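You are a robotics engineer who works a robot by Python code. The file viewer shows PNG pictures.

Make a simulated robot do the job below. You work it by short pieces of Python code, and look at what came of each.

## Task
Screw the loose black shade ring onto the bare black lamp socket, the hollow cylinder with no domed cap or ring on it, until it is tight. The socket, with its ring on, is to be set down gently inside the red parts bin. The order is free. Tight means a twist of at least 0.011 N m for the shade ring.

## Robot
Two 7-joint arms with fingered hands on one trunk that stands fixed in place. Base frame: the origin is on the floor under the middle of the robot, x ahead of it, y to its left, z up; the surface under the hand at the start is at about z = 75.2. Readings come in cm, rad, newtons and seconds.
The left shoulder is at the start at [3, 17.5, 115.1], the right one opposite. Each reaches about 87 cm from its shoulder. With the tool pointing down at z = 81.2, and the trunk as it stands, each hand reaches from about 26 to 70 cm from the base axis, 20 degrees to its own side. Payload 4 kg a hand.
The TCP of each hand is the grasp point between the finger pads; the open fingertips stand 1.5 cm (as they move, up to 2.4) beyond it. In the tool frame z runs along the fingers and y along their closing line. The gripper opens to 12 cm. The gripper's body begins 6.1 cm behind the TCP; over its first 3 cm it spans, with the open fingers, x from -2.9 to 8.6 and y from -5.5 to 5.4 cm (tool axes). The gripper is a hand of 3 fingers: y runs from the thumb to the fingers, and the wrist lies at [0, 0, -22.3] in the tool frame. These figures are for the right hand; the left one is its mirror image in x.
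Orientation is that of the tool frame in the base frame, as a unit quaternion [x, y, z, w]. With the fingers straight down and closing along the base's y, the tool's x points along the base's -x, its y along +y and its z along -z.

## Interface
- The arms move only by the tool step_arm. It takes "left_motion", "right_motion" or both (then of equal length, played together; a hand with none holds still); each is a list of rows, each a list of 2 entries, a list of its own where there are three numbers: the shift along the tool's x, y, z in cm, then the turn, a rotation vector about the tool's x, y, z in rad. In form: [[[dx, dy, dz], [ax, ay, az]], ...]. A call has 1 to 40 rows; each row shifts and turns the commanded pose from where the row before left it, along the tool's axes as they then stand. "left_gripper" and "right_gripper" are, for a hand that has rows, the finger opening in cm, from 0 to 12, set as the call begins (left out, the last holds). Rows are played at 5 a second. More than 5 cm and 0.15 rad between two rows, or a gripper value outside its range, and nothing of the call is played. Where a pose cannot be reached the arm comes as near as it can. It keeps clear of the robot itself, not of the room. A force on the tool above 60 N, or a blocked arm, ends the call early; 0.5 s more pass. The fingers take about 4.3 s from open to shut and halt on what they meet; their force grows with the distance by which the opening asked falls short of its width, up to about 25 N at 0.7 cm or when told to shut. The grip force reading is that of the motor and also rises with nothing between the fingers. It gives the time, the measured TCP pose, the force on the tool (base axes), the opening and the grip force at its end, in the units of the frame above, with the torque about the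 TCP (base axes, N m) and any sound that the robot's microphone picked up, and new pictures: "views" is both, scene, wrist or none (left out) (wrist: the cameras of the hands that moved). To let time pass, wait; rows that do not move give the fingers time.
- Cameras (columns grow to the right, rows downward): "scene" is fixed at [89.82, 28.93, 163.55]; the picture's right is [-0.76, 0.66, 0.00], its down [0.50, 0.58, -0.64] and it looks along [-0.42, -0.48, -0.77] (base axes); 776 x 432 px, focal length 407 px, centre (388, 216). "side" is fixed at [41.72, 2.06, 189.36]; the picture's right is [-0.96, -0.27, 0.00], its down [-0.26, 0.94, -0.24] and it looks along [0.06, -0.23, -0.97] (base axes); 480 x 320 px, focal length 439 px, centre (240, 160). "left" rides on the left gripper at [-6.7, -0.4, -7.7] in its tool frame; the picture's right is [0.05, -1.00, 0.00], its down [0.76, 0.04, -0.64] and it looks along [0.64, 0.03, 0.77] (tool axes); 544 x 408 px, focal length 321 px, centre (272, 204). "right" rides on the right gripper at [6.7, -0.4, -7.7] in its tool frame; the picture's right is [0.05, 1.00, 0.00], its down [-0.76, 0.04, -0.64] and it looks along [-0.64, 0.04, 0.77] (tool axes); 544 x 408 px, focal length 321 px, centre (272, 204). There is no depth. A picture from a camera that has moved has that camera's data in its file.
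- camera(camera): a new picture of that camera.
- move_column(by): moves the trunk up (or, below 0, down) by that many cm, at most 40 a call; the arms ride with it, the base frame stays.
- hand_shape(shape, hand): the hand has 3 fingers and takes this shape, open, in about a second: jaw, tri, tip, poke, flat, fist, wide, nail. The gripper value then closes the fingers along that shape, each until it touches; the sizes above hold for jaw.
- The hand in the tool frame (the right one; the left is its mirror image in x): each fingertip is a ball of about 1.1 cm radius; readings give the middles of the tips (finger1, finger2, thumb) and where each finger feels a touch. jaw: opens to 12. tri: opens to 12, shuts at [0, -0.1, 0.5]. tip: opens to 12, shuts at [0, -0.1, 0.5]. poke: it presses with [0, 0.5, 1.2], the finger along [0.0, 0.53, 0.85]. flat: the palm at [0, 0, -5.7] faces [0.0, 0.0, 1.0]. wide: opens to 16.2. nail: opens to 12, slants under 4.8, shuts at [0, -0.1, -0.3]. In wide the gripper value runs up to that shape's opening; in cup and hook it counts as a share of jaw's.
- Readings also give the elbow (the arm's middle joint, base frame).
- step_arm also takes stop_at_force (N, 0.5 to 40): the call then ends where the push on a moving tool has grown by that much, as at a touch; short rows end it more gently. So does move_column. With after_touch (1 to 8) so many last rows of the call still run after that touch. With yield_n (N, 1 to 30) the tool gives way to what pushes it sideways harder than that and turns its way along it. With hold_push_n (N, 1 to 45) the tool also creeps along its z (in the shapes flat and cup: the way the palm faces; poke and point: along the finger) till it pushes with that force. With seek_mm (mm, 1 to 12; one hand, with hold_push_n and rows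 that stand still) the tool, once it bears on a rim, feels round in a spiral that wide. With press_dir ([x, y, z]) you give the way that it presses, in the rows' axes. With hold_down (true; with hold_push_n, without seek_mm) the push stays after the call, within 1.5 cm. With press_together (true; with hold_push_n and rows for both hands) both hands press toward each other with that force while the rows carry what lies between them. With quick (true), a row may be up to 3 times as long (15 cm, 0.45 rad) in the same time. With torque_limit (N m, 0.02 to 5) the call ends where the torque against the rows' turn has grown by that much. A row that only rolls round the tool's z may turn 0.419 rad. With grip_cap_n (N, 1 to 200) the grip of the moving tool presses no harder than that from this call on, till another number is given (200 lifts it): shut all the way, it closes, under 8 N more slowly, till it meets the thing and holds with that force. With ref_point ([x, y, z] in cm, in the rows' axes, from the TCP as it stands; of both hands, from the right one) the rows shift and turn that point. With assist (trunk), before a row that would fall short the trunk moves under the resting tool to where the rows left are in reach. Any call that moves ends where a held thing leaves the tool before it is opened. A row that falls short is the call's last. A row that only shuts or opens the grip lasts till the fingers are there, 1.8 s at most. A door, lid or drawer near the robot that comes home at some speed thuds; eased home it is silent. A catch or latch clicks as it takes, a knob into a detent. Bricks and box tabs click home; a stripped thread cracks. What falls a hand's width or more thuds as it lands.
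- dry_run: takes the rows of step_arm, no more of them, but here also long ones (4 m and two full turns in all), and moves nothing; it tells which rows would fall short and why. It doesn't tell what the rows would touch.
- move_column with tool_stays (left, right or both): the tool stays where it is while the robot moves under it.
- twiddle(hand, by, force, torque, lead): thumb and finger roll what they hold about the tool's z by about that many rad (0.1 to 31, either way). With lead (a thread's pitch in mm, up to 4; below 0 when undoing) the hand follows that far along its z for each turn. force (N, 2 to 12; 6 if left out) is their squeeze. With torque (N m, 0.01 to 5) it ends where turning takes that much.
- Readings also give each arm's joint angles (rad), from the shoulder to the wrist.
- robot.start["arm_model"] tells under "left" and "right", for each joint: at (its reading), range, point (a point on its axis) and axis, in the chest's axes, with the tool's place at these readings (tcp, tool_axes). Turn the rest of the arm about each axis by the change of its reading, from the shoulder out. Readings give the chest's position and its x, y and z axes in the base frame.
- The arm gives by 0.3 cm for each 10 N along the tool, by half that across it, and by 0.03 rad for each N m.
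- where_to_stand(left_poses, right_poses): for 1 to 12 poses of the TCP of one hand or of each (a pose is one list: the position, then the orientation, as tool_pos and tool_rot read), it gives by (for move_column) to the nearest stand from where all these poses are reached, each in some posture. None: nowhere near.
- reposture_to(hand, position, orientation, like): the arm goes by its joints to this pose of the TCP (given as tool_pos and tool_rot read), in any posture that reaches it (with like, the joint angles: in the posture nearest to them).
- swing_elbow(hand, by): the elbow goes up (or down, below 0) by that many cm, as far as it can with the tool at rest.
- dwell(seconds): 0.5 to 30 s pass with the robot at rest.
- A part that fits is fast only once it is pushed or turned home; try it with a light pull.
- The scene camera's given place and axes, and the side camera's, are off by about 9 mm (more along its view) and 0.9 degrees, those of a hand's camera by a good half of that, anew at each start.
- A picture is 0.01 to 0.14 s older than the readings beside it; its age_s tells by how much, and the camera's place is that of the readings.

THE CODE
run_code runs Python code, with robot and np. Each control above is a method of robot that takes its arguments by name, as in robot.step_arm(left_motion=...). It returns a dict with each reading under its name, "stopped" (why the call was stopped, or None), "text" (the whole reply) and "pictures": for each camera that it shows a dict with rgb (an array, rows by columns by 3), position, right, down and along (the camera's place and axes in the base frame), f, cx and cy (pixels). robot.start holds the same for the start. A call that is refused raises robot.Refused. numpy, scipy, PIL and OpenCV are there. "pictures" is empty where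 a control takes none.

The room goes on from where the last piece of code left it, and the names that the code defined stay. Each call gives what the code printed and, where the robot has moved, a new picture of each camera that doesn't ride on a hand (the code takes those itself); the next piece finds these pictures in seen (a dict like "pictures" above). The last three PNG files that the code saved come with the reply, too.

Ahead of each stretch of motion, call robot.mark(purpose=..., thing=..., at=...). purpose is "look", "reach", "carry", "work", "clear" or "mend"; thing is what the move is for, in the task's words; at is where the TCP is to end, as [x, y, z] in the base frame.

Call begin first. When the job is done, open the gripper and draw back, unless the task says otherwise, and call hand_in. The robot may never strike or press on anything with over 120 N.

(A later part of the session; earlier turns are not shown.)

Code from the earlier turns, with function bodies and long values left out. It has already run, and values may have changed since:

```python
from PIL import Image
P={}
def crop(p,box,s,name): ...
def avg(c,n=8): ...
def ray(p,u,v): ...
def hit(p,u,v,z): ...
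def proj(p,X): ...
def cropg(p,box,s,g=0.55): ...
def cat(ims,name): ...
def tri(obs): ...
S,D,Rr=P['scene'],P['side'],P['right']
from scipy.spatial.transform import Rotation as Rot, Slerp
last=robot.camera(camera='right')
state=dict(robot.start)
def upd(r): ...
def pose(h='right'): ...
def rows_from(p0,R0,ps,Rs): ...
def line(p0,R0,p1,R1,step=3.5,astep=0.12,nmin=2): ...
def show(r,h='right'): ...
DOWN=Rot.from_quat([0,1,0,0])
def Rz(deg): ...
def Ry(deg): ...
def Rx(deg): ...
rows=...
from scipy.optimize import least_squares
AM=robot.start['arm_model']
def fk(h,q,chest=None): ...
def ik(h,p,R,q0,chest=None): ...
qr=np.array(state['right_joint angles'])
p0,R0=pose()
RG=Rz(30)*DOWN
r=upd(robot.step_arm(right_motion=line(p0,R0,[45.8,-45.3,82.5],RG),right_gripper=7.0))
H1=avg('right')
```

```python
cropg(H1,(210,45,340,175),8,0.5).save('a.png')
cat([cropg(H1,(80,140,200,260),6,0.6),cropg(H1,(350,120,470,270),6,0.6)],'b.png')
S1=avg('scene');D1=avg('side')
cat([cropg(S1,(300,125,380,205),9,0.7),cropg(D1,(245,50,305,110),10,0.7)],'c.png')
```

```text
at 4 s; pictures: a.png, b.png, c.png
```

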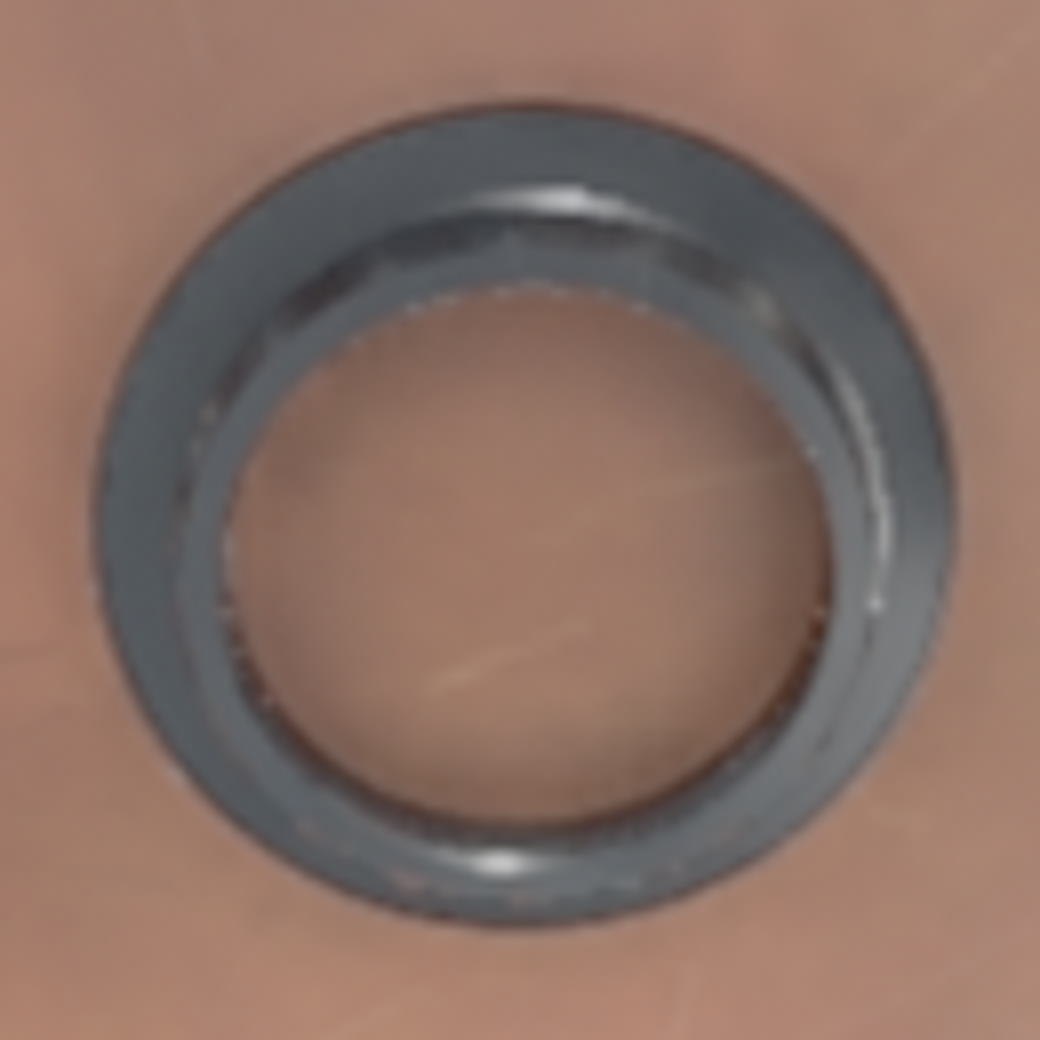

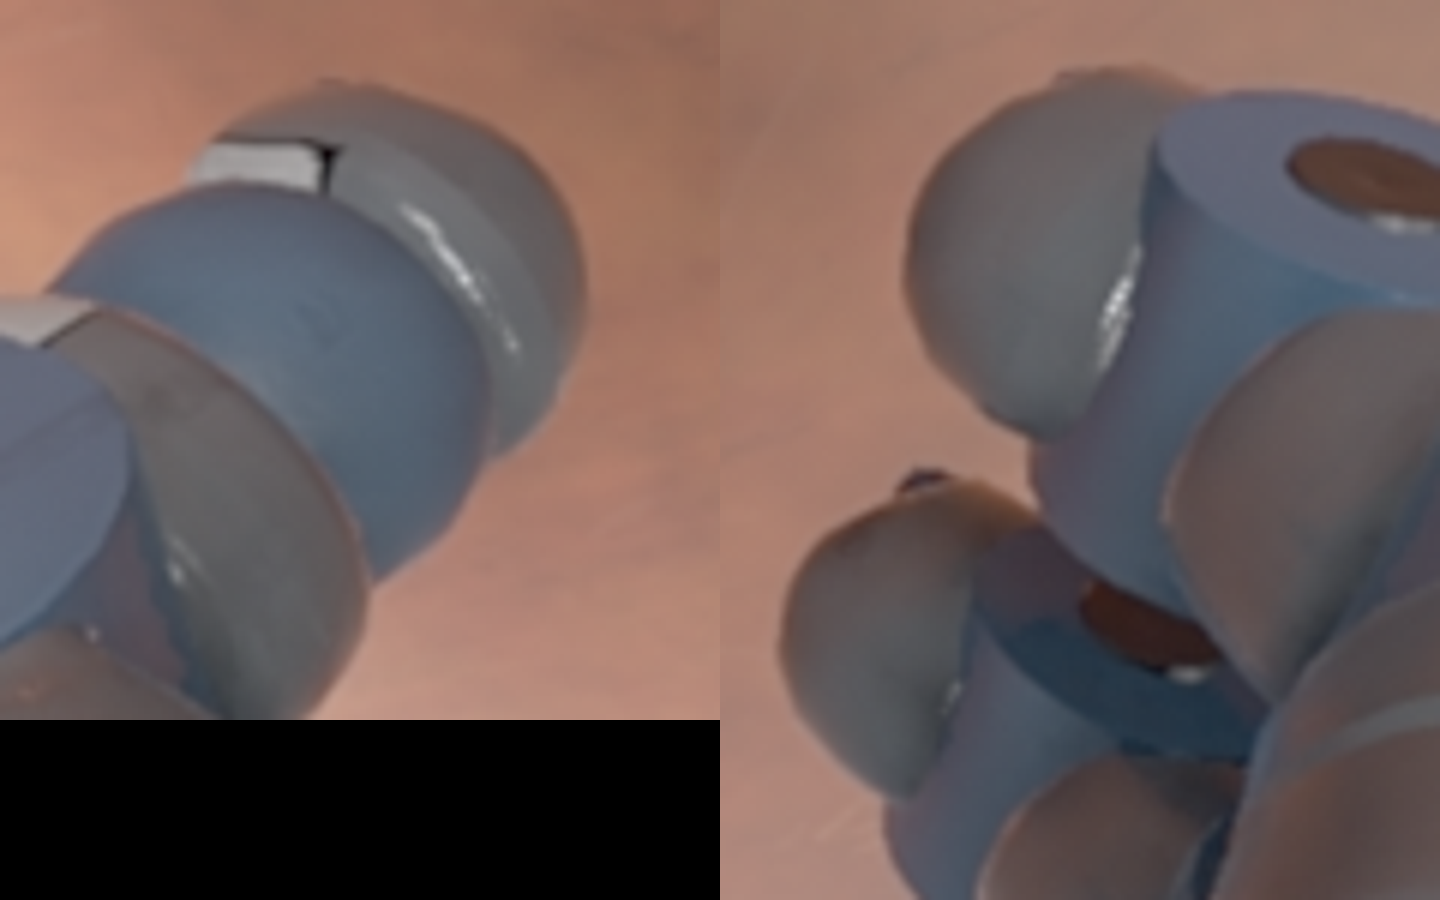

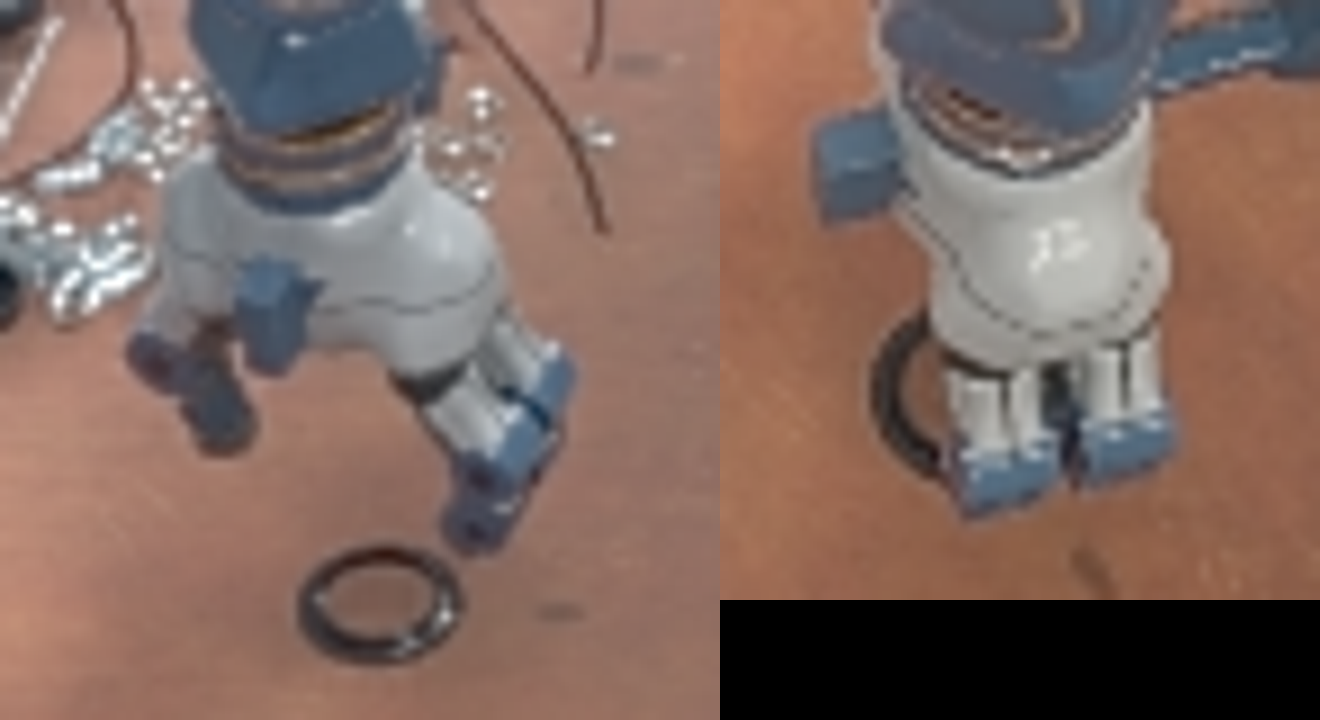

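```python
from scipy import ndimage as ndi
from PIL import ImageDraw
def samp(a,u,v): return ndi.map_coordinates(a,[np.asarray(v)-0.5,np.asarray(u)-0.5],order=1,mode='nearest')
def radial(p,c,r0,r1,sign,angs=None,ch=None):
    a=p['fl'][...,0] if ch is None else ch;out=[]
    for t in (np.linspace(0,2*np.pi,60,endpoint=False) if angs is None else angs):
        rr=np.arange(r0,r1,0.1);x=samp(a,c[0]+rr*np.cos(t),c[1]+rr*np.sin(t))
        g=sign*ndi.gaussian_filter1d(x,6,order=1);i=np.argmax(g);out.append([c[0]+rr[i]*np.cos(t),c[1]+rr[i]*np.sin(t)])
    return np.array(out)
def cfit(xy):
    A=np.c_[2*xy[:,:2],np.ones(len(xy))];s=np.linalg.lstsq(A,(xy[:,:2]**2).sum(1),rcond=None)[0];r=np.sqrt(s[2]+s[0]**2+s[1]**2)
    return np.array([s[0],s[1],r,np.std(np.linalg.norm(xy[:,:2]-s[:2],axis=1))])
e1=radial(H1,(275.6,109.4),45,62,1);e0=radial(P['right'],(278.4,60.2),18,27,1)
for z in (74.5,75,75.3,75.6,76):
    print(z,cfit(np.array([hit(H1,u,v,z) for u,v in e1])),cfit(np.array([hit(P['right'],u,v,z) for u,v in e0])))
ei_top=radial(H1,(276,114),28,43,-1,np.radians(np.arange(185,356,5)))
ei_bot=radial(H1,(276,114),28,43,-1,np.radians(np.arange(20,161,5)))
print('bot',cfit(np.array([hit(H1,u,v,75.2) for u,v in ei_bot])))
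for z in (75.6,75.8,76,76.2): print(z,cfit(np.array([hit(H1,u,v,z) for u,v in ei_top])))
def circ(c,r,n=(0,0,1),N=90):
    n=np.array(n,float);n/=np.linalg.norm(n);a=np.cross(n,[0.3,1,0.1]);a/=np.linalg.norm(a);b=np.cross(n,a);t=np.linspace(0,2*np.pi,N)
    return np.array(c)+r*(np.outer(np.cos(t),a)+np.outer(np.sin(t),b))
def over(p,box,s,curves,g=0.6):
    im=cropg(p,box,s,g);d=ImageDraw.Draw(im)
    for X,col in curves:
        uv=(proj(p,X)-box[:2])*s
        for a in uv: d.ellipse([a[0]-1,a[1]-1,a[0]+1,a[1]+1],fill=col)
    return im
def tipcurves(p,r=1.1):
    t,R=p['pose'];return [(circ(t+R.apply(x),r,t+R.apply(x)-p['position']),'yellow') for x in p['tips']]
over(H1,(60,40,480,290),3,tipcurves(H1)).save('a.png')
```

```text
74.5 [ 45.978 -44.797   2.765   0.009] [ 46.252 -45.348   2.807   0.012]
75 [ 45.791 -44.928   2.675   0.009] [ 46.109 -45.365   2.776   0.012]
75.3 [ 45.679 -45.007   2.622   0.009] [ 46.023 -45.376   2.757   0.012]
75.6 [ 45.568 -45.085   2.568   0.009] [ 45.938 -45.386   2.738   0.012]
76 [ 45.419 -45.19    2.497   0.008] [ 45.823 -45.401   2.713   0.011]
bot [ 45.973 -44.826   1.641   0.118]
75.6 [ 45.744 -44.853   1.903   0.062]
75.8 [ 45.667 -44.908   1.877   0.061]
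76 [ 45.59  -44.964   1.851   0.06 ]
76.2 [ 45.513 -45.02    1.824   0.06 ]
at 4 s; pictures: a.png
```

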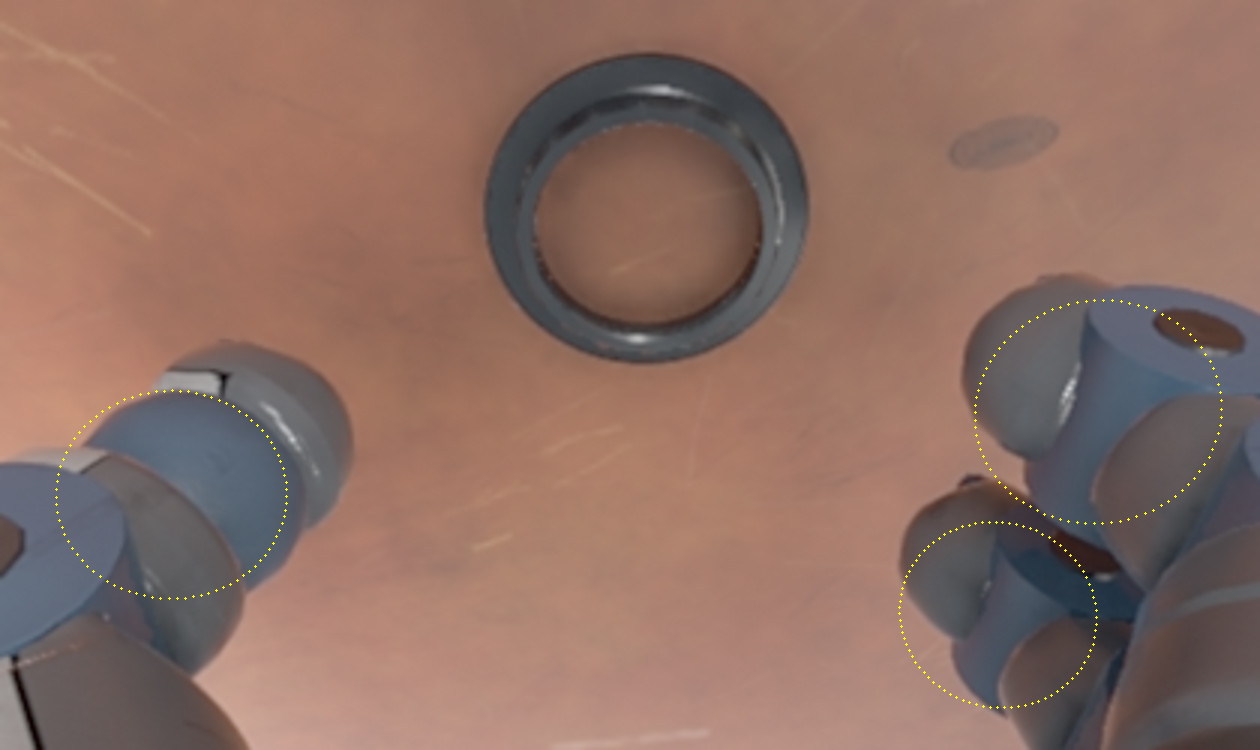

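```python
H0=P['right'];H0['tips']=np.array(robot.start['right_fingertips'])
# straightness test of mat edges
def edge_line(p,a,b,ch,n=25,w=6):
    a=np.array(a,float);b=np.array(b,float);d=(b-a)/np.linalg.norm(b-a);nn=np.array([-d[1],d[0]]);o=[]
    for t in np.linspace(0,1,n):
        c=a+(b-a)*t;rr=np.arange(-w,w,0.1)
        x=np.mean([samp(ch,c[0]+rr*nn[0]+k*d[0],c[1]+rr*nn[1]+k*d[1]) for k in (-2,-1,0,1,2)],0)
        g=np.abs(ndi.gaussian_filter1d(x,8,order=1));o.append(c+nn*rr[np.argmax(g)])
    return np.array(o)
def red(p): return p['fl'][...,0]-p['fl'][...,1]
for p,a,b in [(H0,(110,158),(262,263)),(H0,(280,263),(440,172)),(S1,(446,120),(447,425)),(S1,(215,275),(325,282))]:
    e=edge_line(p,a,b,red(p) if a[0]!=446 else p['fl'][...,2]);c=e.mean(0);u,s,vt=np.linalg.svd(e-c);print(((e-c)@vt[1]).round(1))
def ortho(p,x0,x1,y0,y1,z=75.2,res=0.04):
    xs=np.arange(x0,x1,res);ys=np.arange(y0,y1,res);X,Y=np.meshgrid(xs,ys,indexing='ij')
    uv=proj(p,np.stack([X,Y,np.full_like(X,z)],-1))
    return np.stack([samp(p['fl'][...,k],uv[...,0],uv[...,1]) for k in range(3)],-1)
def enh(a):
    g=a[...,1];g=(g-ndi.gaussian_filter(g,25));return Image.fromarray((128+g*8).clip(0,255).astype(np.uint8)).convert('RGB')
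cat([enh(ortho(H0,38,66,-60,-32)),enh(ortho(H1,38,66,-60,-32))],'a.png')
over(H0,(0,100,544,300),2,tipcurves(H0)).save('b.png')
```

```text
[-0.  -0.1 -0.1 -0.  -0.   0.  -0.1 -0.  -0.   0.  -0.1 -0.  -0.   0.
  0.1  0.1  0.6  0.   0.1  0.5 -0.3 -0.1 -0.1 -0.2 -0.3]
[-0.  -0.1  0.1 -0.1 -0.1  0.   0.  -0.1 -0.1  0.   0.   0.   0.   0.
  0.   0.1 -0.1  0.  -0.1  0.  -0.1  0.   0.   0.   0. ]
[ 2.1 -0.9 -0.7  0.7 -0.6 -0.5 -0.7 -0.7 -0.3 -0.1 -0.2 -0.6 -0.2  2.4
  1.4  2.5 -0.9 -1.  -1.1 -1.7 -0.1  0.4  0.4  0.3  0.1]
[ 0.3  0.  -0.1  0.1 -0.1 -0.1  0.1 -0.1 -0.1  0.  -0.1 -0.1  0.1 -0.
 -0.1  0.1  0.1 -0.1  0.1 -0.1 -0.1  0.1  0.  -0.   0.1]
at 4 s; pictures: a.png, b.png
```

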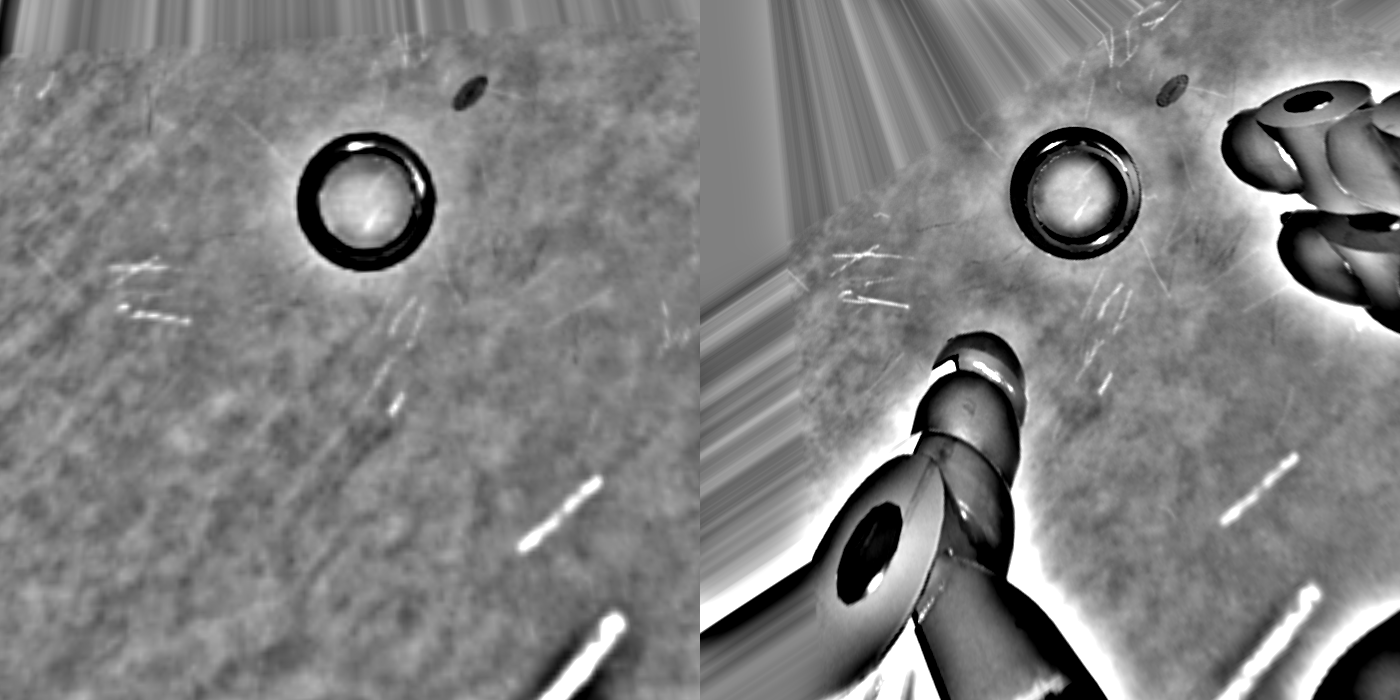

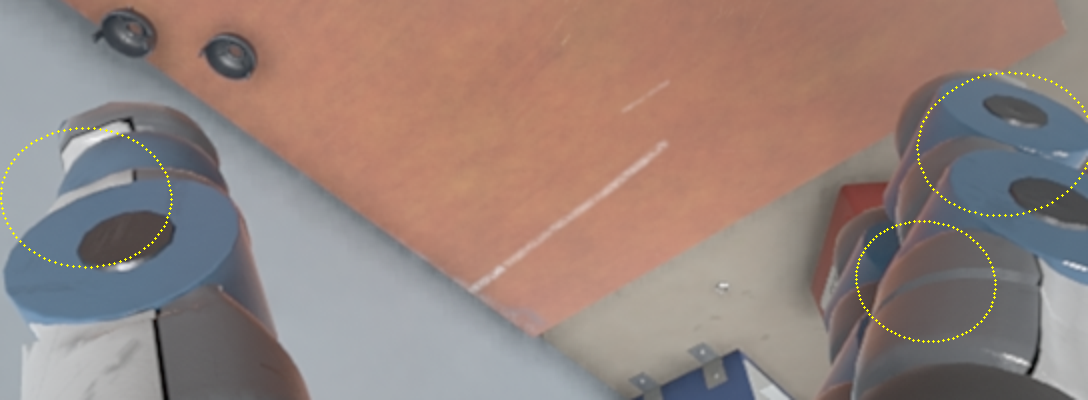

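```python
def o2px(p,c,r): return proj(p,[38+r*0.04,-60+c*0.04,75.2])
M=[((470,92),(1172,90)),((123,308),(845,294)),((189,322),(908,306)),((402,395),(1110,375)),((391,413),(1101,392)),((598,481),(1294,457)),((521,548),(1223,522)),((615,622),(1309,593)),((366.5,201),(1075.5,193)),((147,267),(868,254))]
obs=[]  # (point id, picture, u, v)
for i,(a,b) in enumerate(M):
    obs+= [(i,H0,*o2px(H0,*a)),(i,H1,*o2px(H1,b[0]-700,b[1]))]
for p in (H0,H1): p['cam']='right'
for p in (S,S1): p['cam']='scene'
for p in (D,D1): p['cam']='side'
def corr(p,x):
    q=dict(p);B=np.stack([p['right'],p['down'],p['along']],1)
    q['position']=p['position']+B@x[:3];B2=B@Rot.from_rotvec(x[3:6]).as_matrix()
    q['right'],q['down'],q['along']=B2.T;return q
sil=[(H1,2,[(80+x/6,140+y/6) for x,y in [(400,90),(470,118),(530,160),(570,220),(587,295)]]),
     (H1,0,[(350+(x-720)/6,120+y/6) for x,y in [(1020,98),(960,145),(917,205),(904,270),(922,340),(975,402)]]),
     (H1,1,[(350+(x-720)/6,120+y/6) for x,y in [(970,481),(870,505),(815,555),(783,620),(790,690),(835,755)]])]
def res(x,wt=1.0,zs=0.15):
    c=x[:6];z=x[6];X=x[7:].reshape(-1,2);r=[]
    for i,p,u,v in obs:
        r+=list((proj(corr(p,c),[*X[i],z+(0.1 if i==8 else 0)])-[u,v])/(0.5 if p is H0 else 0.9))
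    for p,k,pts in sil:
        q=corr(p,c);T=p['pose'][0]+p['pose'][1].apply(p['tips'][k])
        for u,v in pts: r.append(wt*(np.linalg.norm(np.cross(T-q['position'],ray(q,u,v)))-1.1)/0.15)
    return np.r_[r,c[:3]/[0.5,0.5,0.8],c[3:]/0.009,(z-75.2)/zs]
x0=np.r_[np.zeros(6),75.2,np.array([hit(p,u,v,75.2)[:2] for i,p,u,v in obs if p is H0]).ravel()]
for wt,zs in((0,0.1),(1,2),(1,0.1)):
    s=least_squares(res,x0,args=(wt,zs));print(wt,zs,s.x[:7],s.x[7:].reshape(-1,2)[8],s.cost)
CR=s.x[:6].copy()
H1c=corr(H1,CR);H0c=corr(H0,CR)
print(cfit(np.array([hit(H1c,u,v,75.3) for u,v in e1])),cfit(np.array([hit(H0c,u,v,75.3) for u,v in e0])))
c=cfit(np.array([hit(H1c,u,v,75.3) for u,v in e1]))
over(H1c,(60,40,480,290),3,tipcurves(H1c)).save('a.png')
over(H1c,(210,45,340,175),8,[(circ([c[0],c[1],75.3],c[2]),'yellow'),(circ([c[0],c[1],75.2],1.87),'red'),(circ([c[0],c[1],75.9],1.87),'lime'),(circ([c[0],c[1],75.9],2.1),'cyan')],0.5).save('b.png')
```

```text
0 0.1 [-0.03   0.171 -1.639  0.003  0.005  0.003 75.176] [ 45.337 -45.122] 4.088428959059085
1 2 [-0.573  0.547 -1.269  0.001  0.017  0.006 75.105] [ 46.003 -45.077] 7.14294115064391
1 0.1 [-0.574  0.548 -1.331  0.     0.016  0.006 75.177] [ 45.972 -45.113] 7.250983508038151
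[ 45.972 -45.118   2.868   0.011] [ 45.951 -45.135   2.845   0.011]
at 4 s; pictures: a.png, b.png
```

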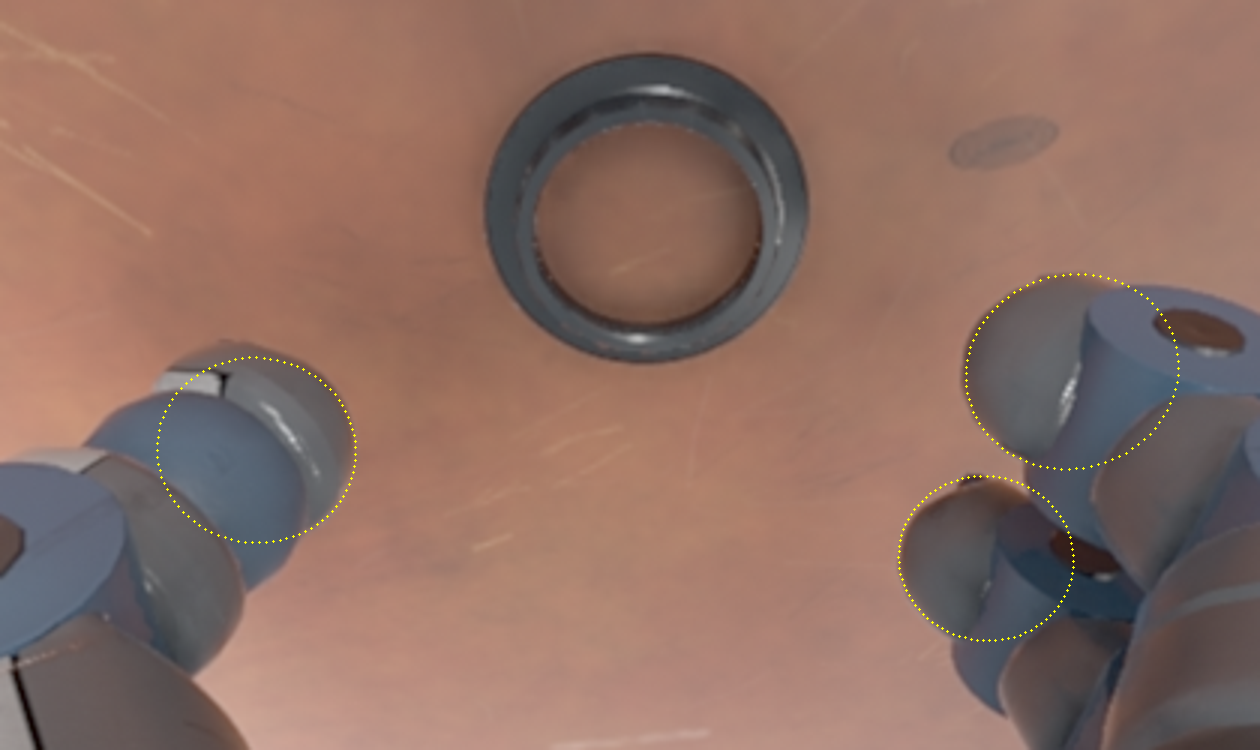

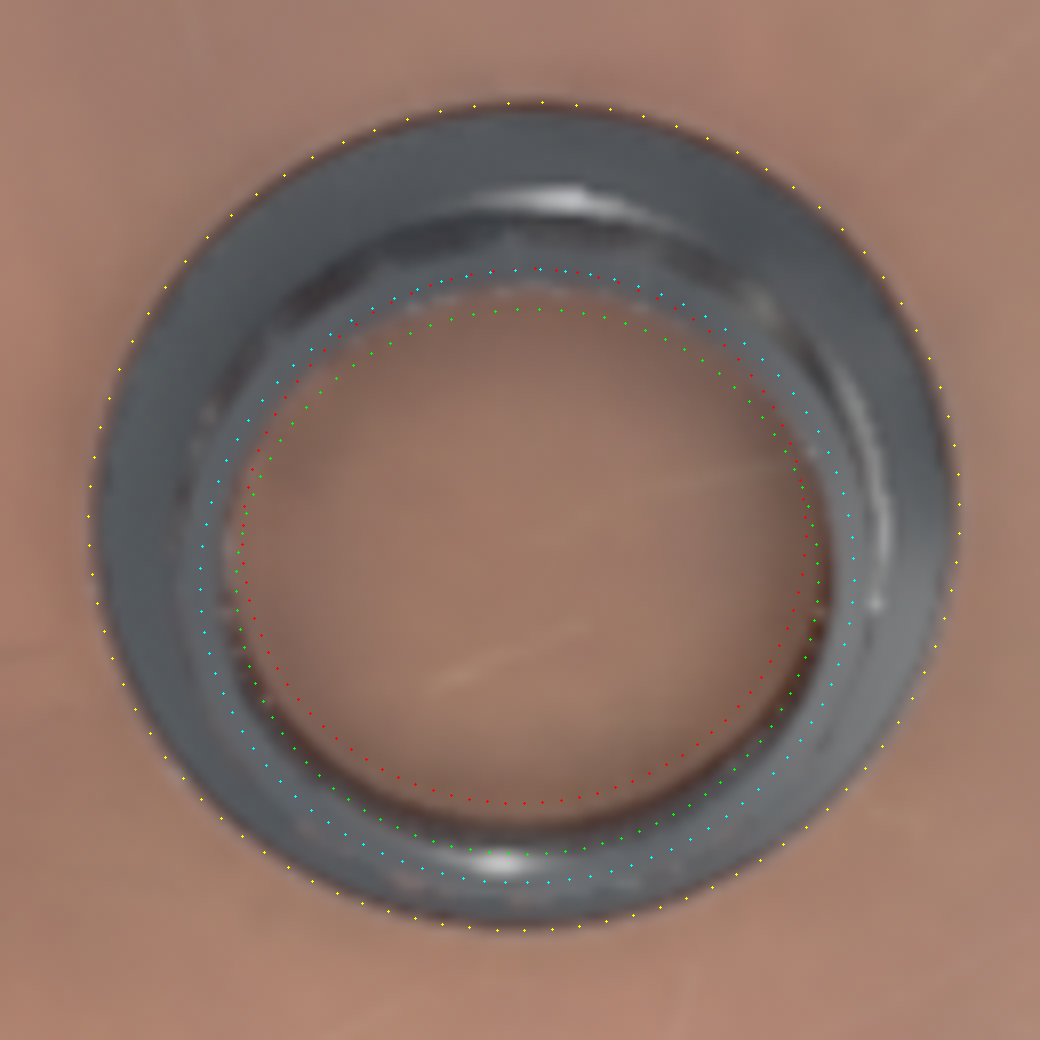

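```python
def snap(n=6):
    p=avg('right',n);p['pose']=pose();p['tips']=np.array(state['right_fingertips']);p['cam']='right';return p
ringc=np.array([45.97,-45.12,77.2])
tgt=ringc+RG.apply([0,0.2,0])
robot.mark(purpose='reach',thing='loose black shade ring',at=[float(tgt[0]),float(tgt[1]),76.8])
p0,R0=pose()
cmd=(np.array([45.8,-45.3,82.5]),RG)
r=upd(robot.step_arm(right_motion=line(p0,R0,tgt,RG,step=2.0)));show(r)
r=upd(robot.step_arm(right_motion=[[[0,0,0],[0,0,0]]]*4,hold_push_n=3));print(r['text'][r['text'].find('right_tool_pos'):])
H2=snap();H2c=corr(H2,CR)
over(H2c,(0,0,544,408),2,tipcurves(H2c)+[(circ([45.97,-45.12,75.3],2.86),'lime')]).save('a.png')
```

```text
{'stopped': None, 't': 5.2, 'right_tool_pos': [45.83, -45.06, 77.1], 'right_tool_rot': [-0.26, 0.966, 0.001, 0.004], 'right_wrist_force': [0.4, 0.2, -0.7], 'right_ft_torque': [0.01, 0.0, -0.03], 'right_grip_width': 6.96, 'right_grasp_force': 0.1, 'right_shape': 'nail', 'right_fingertips': [[1.51, 4.59, 0.35], [-1.47, 4.52, 0.4], [-0.05, -4.72, 0.33]], 'right_joint angles': [0.621, 0.99, -0.019, 1.424, -0.492, 0.567, -2.33], 'right_elbow': [27.32, -39.6, 123.57], "right joints allow a turn about the tool's z of": [6.283, -1.047]}
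right_tool_pos: [45.78, -45.0, 76.81]
right_tool_rot: [-0.26, 0.966, 0.002, 0.003]
right_wrist_force: [0.1, 1.2, 2.1]
right_mean force: [-0.02, 0.03, 0.51]
right_ft_torque: [0.03, 0.08, -0.01]
right_grip_width: 6.97
right_grasp_force: 0.0
right_shape: nail
right_fingertips: [[1.51, 4.59, 0.35], [-1.47, 4.52, 0.4], [-0.05, -4.72, 0.33]]
right_touch: [[1.79, 4.47, 1.64], [-0.86, 4.53, 1.52], [0.71, -5.09, 1.65]]
right_joint angles: [0.621, 0.998, -0.019, 1.419, -0.492, 0.567, -2.33]
right_elbow: [27.3, -39.16, 123.19]
right joints allow a turn about the tool's z of: [6.283, -1.047]
trunk travel left (down, up): [-21.3, 32.7]
chest position: [0.03, 0.05, 115.09]
chest axes: [[1.0, 0.0001, -0.0001], [-0.0001, 1.0, -0.0002], [0.0001, 0.0002, 1.0]]
at 6 s; pictures: scene, side, a.png
```

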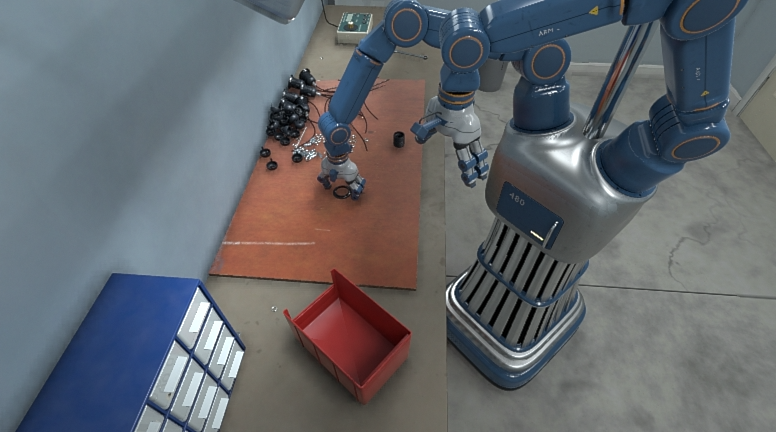

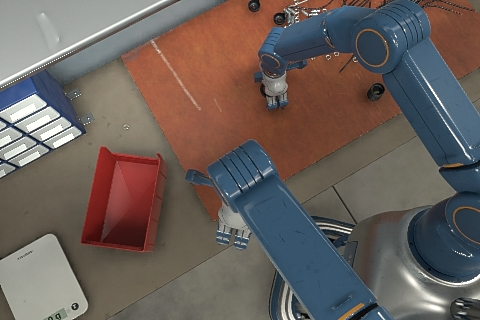

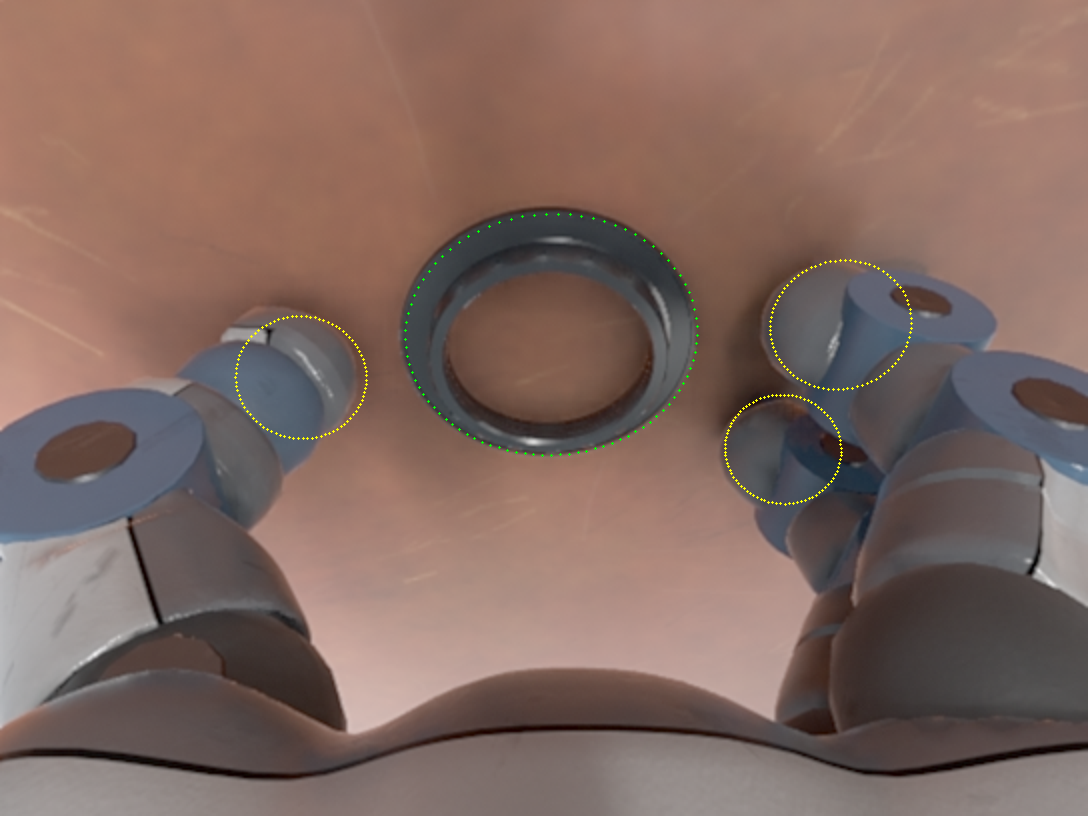

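```python
Z=[[0,0,0],[0,0,0]]
def rt(r):
    t=r['text'];print('\n'.join(l for l in t.split('\n') if not l.startswith(('left','chest','trunk'))))
r=upd(robot.step_arm(right_motion=[Z]*8,right_gripper=0,grip_cap_n=5,hold_push_n=3));rt(r)
H3=snap();H3c=corr(H3,CR)
for p in (H0,H1,H2,H3):
    t,R=p['pose'];print(R.inv().apply(p['position']-t),R.inv().apply(p['along']))
over(H3c,(100,60,460,300),3,tipcurves(H3c)+[(circ([45.97,-45.12,75.3],2.86),'lime')]).save('a.png')
```

```text
t: 10.6
right_tool_pos: [45.73, -44.92, 76.53]
right_tool_rot: [-0.26, 0.966, 0.001, 0.004]
right_wrist_force: [0.1, 0.3, 2.8]
right_mean force: [-0.2, 0.02, 1.83]
right_ft_torque: [0.01, -0.05, 0.03]
right_grip_width: 1.83
right_grasp_force: 5.4
right_shape: nail
right_fingertips: [[1.54, 2.11, -0.36], [-1.59, 0.58, -0.34], [0.02, -2.34, -0.63]]
right_touch: [-, [-2.14, -0.08, 0.73], [-0.07, -1.93, 0.82]]
right_joint angles: [0.623, 1.004, -0.019, 1.417, -0.494, 0.562, -2.33]
right_elbow: [27.31, -38.94, 123.3]
right joints allow a turn about the tool's z of: [6.283, -1.047]
[ 6.77  -0.385 -7.659] [-0.642  0.037  0.766]
[ 6.815 -0.228 -7.435] [-0.645  0.035  0.763]
[ 6.8   -0.354 -7.557] [-0.643  0.034  0.765]
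[ 6.774 -0.346 -7.696] [-0.643  0.034  0.765]
at 11 s; pictures: scene, side, a.png
```

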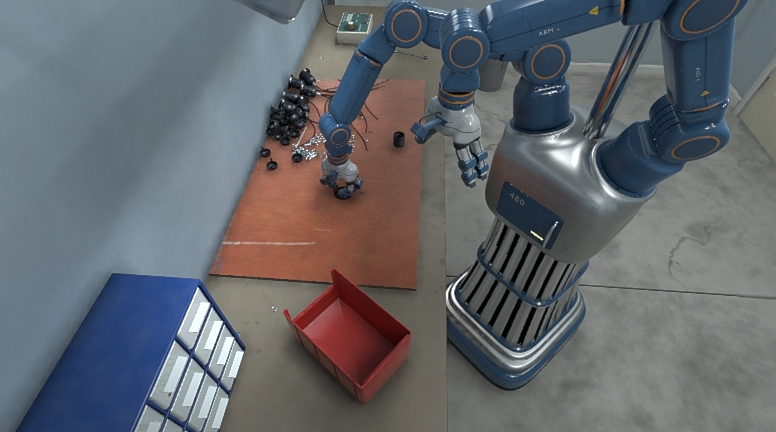

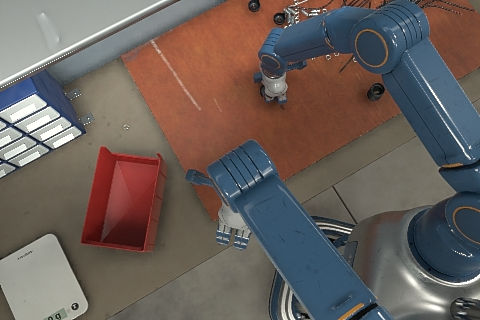

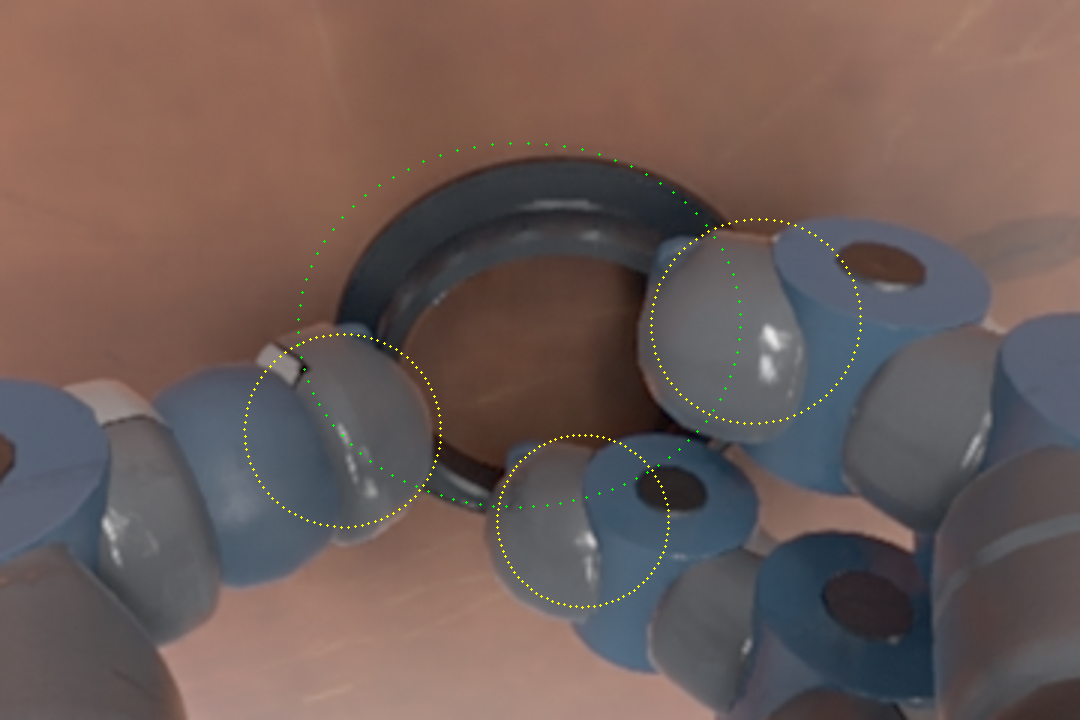

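```python
robot.mark(purpose='mend',thing='loose black shade ring',at=[45.7,-44.5,76.2])
r=upd(robot.step_arm(right_motion=[[[0,0,-0.25],[0,0,0]],[[-0.05,0.2,0],[0,0,0]],[[-0.05,0.2,0],[0,0,0]],Z,Z],right_gripper=4.6));rt(r)
H4=snap();H4c=corr(H4,CR)
def ringfit(p,c0,z,r0=2.86,angs=None,w=0.35,sign=1):
    ch=p['fl'][...,0];pts=[]
    for t in angs:
        rr=np.arange(r0-w,r0+w,0.005);X=np.stack([c0[0]+rr*np.cos(t),c0[1]+rr*np.sin(t),np.full_like(rr,z)],-1);uv=proj(p,X)
        g=sign*ndi.gaussian_filter1d(samp(ch,uv[:,0],uv[:,1]),5,order=1);pts.append(X[np.argmax(g)])
    pts=np.array(pts)
    s=least_squares(lambda x:np.linalg.norm(pts[:,:2]-x[:2],axis=1)-x[2],[c0[0],c0[1],r0],loss='cauchy',f_scale=0.02)
    return s.x,pts
c,pts=ringfit(H4c,[45.85,-44.6],75.3,angs=np.linspace(0,6.28,72));print(c)
t,R=pose();print('ring in tool',R.inv().apply([c[0],c[1],75.2]-t))
over(H4c,(100,60,460,300),3,tipcurves(H4c)+[(circ([c[0],c[1],75.3],c[2]),'lime')]).save('a.png')
```

```text
t: 11.7
right_tool_pos: [45.7, -44.52, 76.75]
right_tool_rot: [-0.26, 0.966, 0.001, 0.004]
right_wrist_force: [-0.7, 0.1, 0.5]
right_mean force: [-0.16, 0.51, -0.29]
right_ft_torque: [-0.01, 0.0, -0.01]
right_grip_width: 4.63
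right_grasp_force: 0.0
right_shape: nail
right_fingertips: [[1.49, 3.32, -0.24], [-1.5, 3.39, -0.31], [0.0, -3.48, -0.46]]
right_joint angles: [0.614, 0.995, -0.024, 1.436, -0.497, 0.553, -2.318]
right_elbow: [27.36, -38.84, 123.34]
right joints allow a turn about the tool's z of: [6.283, -1.047]
[ 45.849 -44.278   2.841]
ring in tool [-0.237  0.135  1.552]
at 12 s; pictures: scene, side, a.png
```

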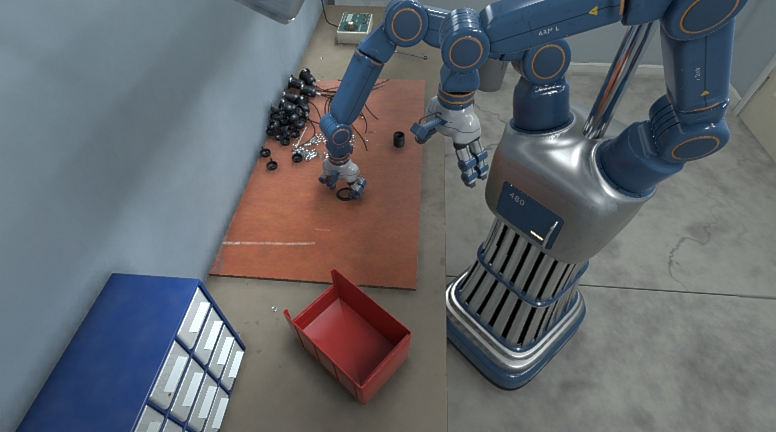

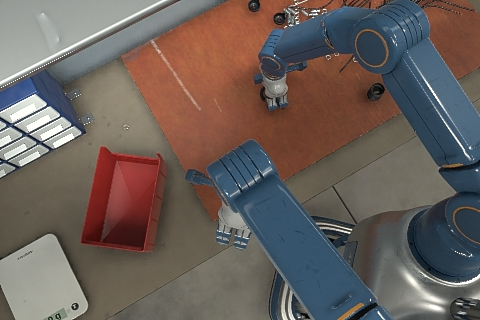

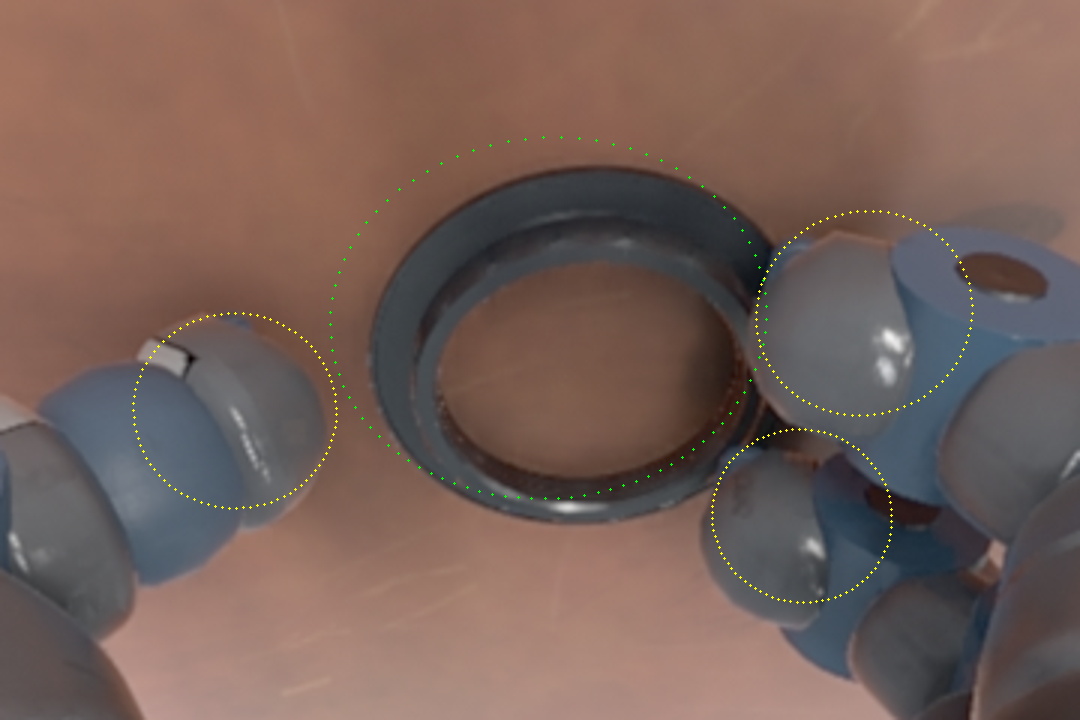

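```python
HS=[H0,H1,H2,H3,H4]
offs=[];Bs=[]
for p in HS:
    t,R=p['pose'];offs.append(R.inv().apply(p['position']-t));Bs.append(R.inv()*Rot.from_matrix(np.stack([p['right'],p['down'],p['along']],1)))
print(np.array(offs))
OFF0=np.array([6.73,-0.38,-7.67]);B0=Rot.concatenate(Bs).mean()
def toolpose(p):
    t,R=p['pose'];Rc=Rot.from_matrix(np.stack([p['right'],p['down'],p['along']],1))*B0.inv();tc=p['position']-Rc.apply(OFF0)
    return tc,Rc
def camt(x,t=np.zeros(3),R=Rot.identity(),p=H0):
    q=dict(p);q['position']=t+R.apply(OFF0+B0.apply(x[:3]));q['right'],q['down'],q['along']=(R*B0*Rot.from_rotvec(x[3:6])).as_matrix().T;return q
for p in HS: print(p['pose'][0],toolpose(p)[0],(p['pose'][1].inv()*toolpose(p)[1]).as_rotvec(),(RG.inv()*p['pose'][1]).as_rotvec())
cat([cropg(H4,(130,150,220,250),6,0.6),cropg(H4,(320,125,440,280),6,0.6)],'b.png')
cat([enh(ortho(corr(p,CR),38,58,-56,-36)) for p in (H1,H2,H4)],'a.png')
```

```text
[[ 6.77  -0.385 -7.659]
 [ 6.815 -0.228 -7.435]
 [ 6.8   -0.354 -7.557]
 [ 6.774 -0.346 -7.696]
 [ 6.573 -0.278 -7.614]]
[ 40.28 -46.54 111.41] [ 40.229 -46.525 111.39 ] [-0.003  0.002  0.001] [0.002 0.001 0.524]
[ 45.95 -45.24  82.51] [ 45.812 -45.135  82.293] [-0.    -0.003 -0.001] [-0.003  0.005 -0.   ]
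[ 45.78 -45.    76.81] [ 45.709 -45.024  76.693] [0.001 0.001 0.   ] [-0.002 -0.007 -0.002]
[ 45.73 -44.92  76.53] [ 45.68  -44.913  76.559] [ 0.001 -0.001 -0.001] [ 0.    -0.008 -0.002]
[ 45.7  -44.52  76.75] [ 45.785 -44.368  76.688] [0.001 0.001 0.001] [ 0.    -0.008 -0.002]
at 12 s; pictures: b.png, a.png
```

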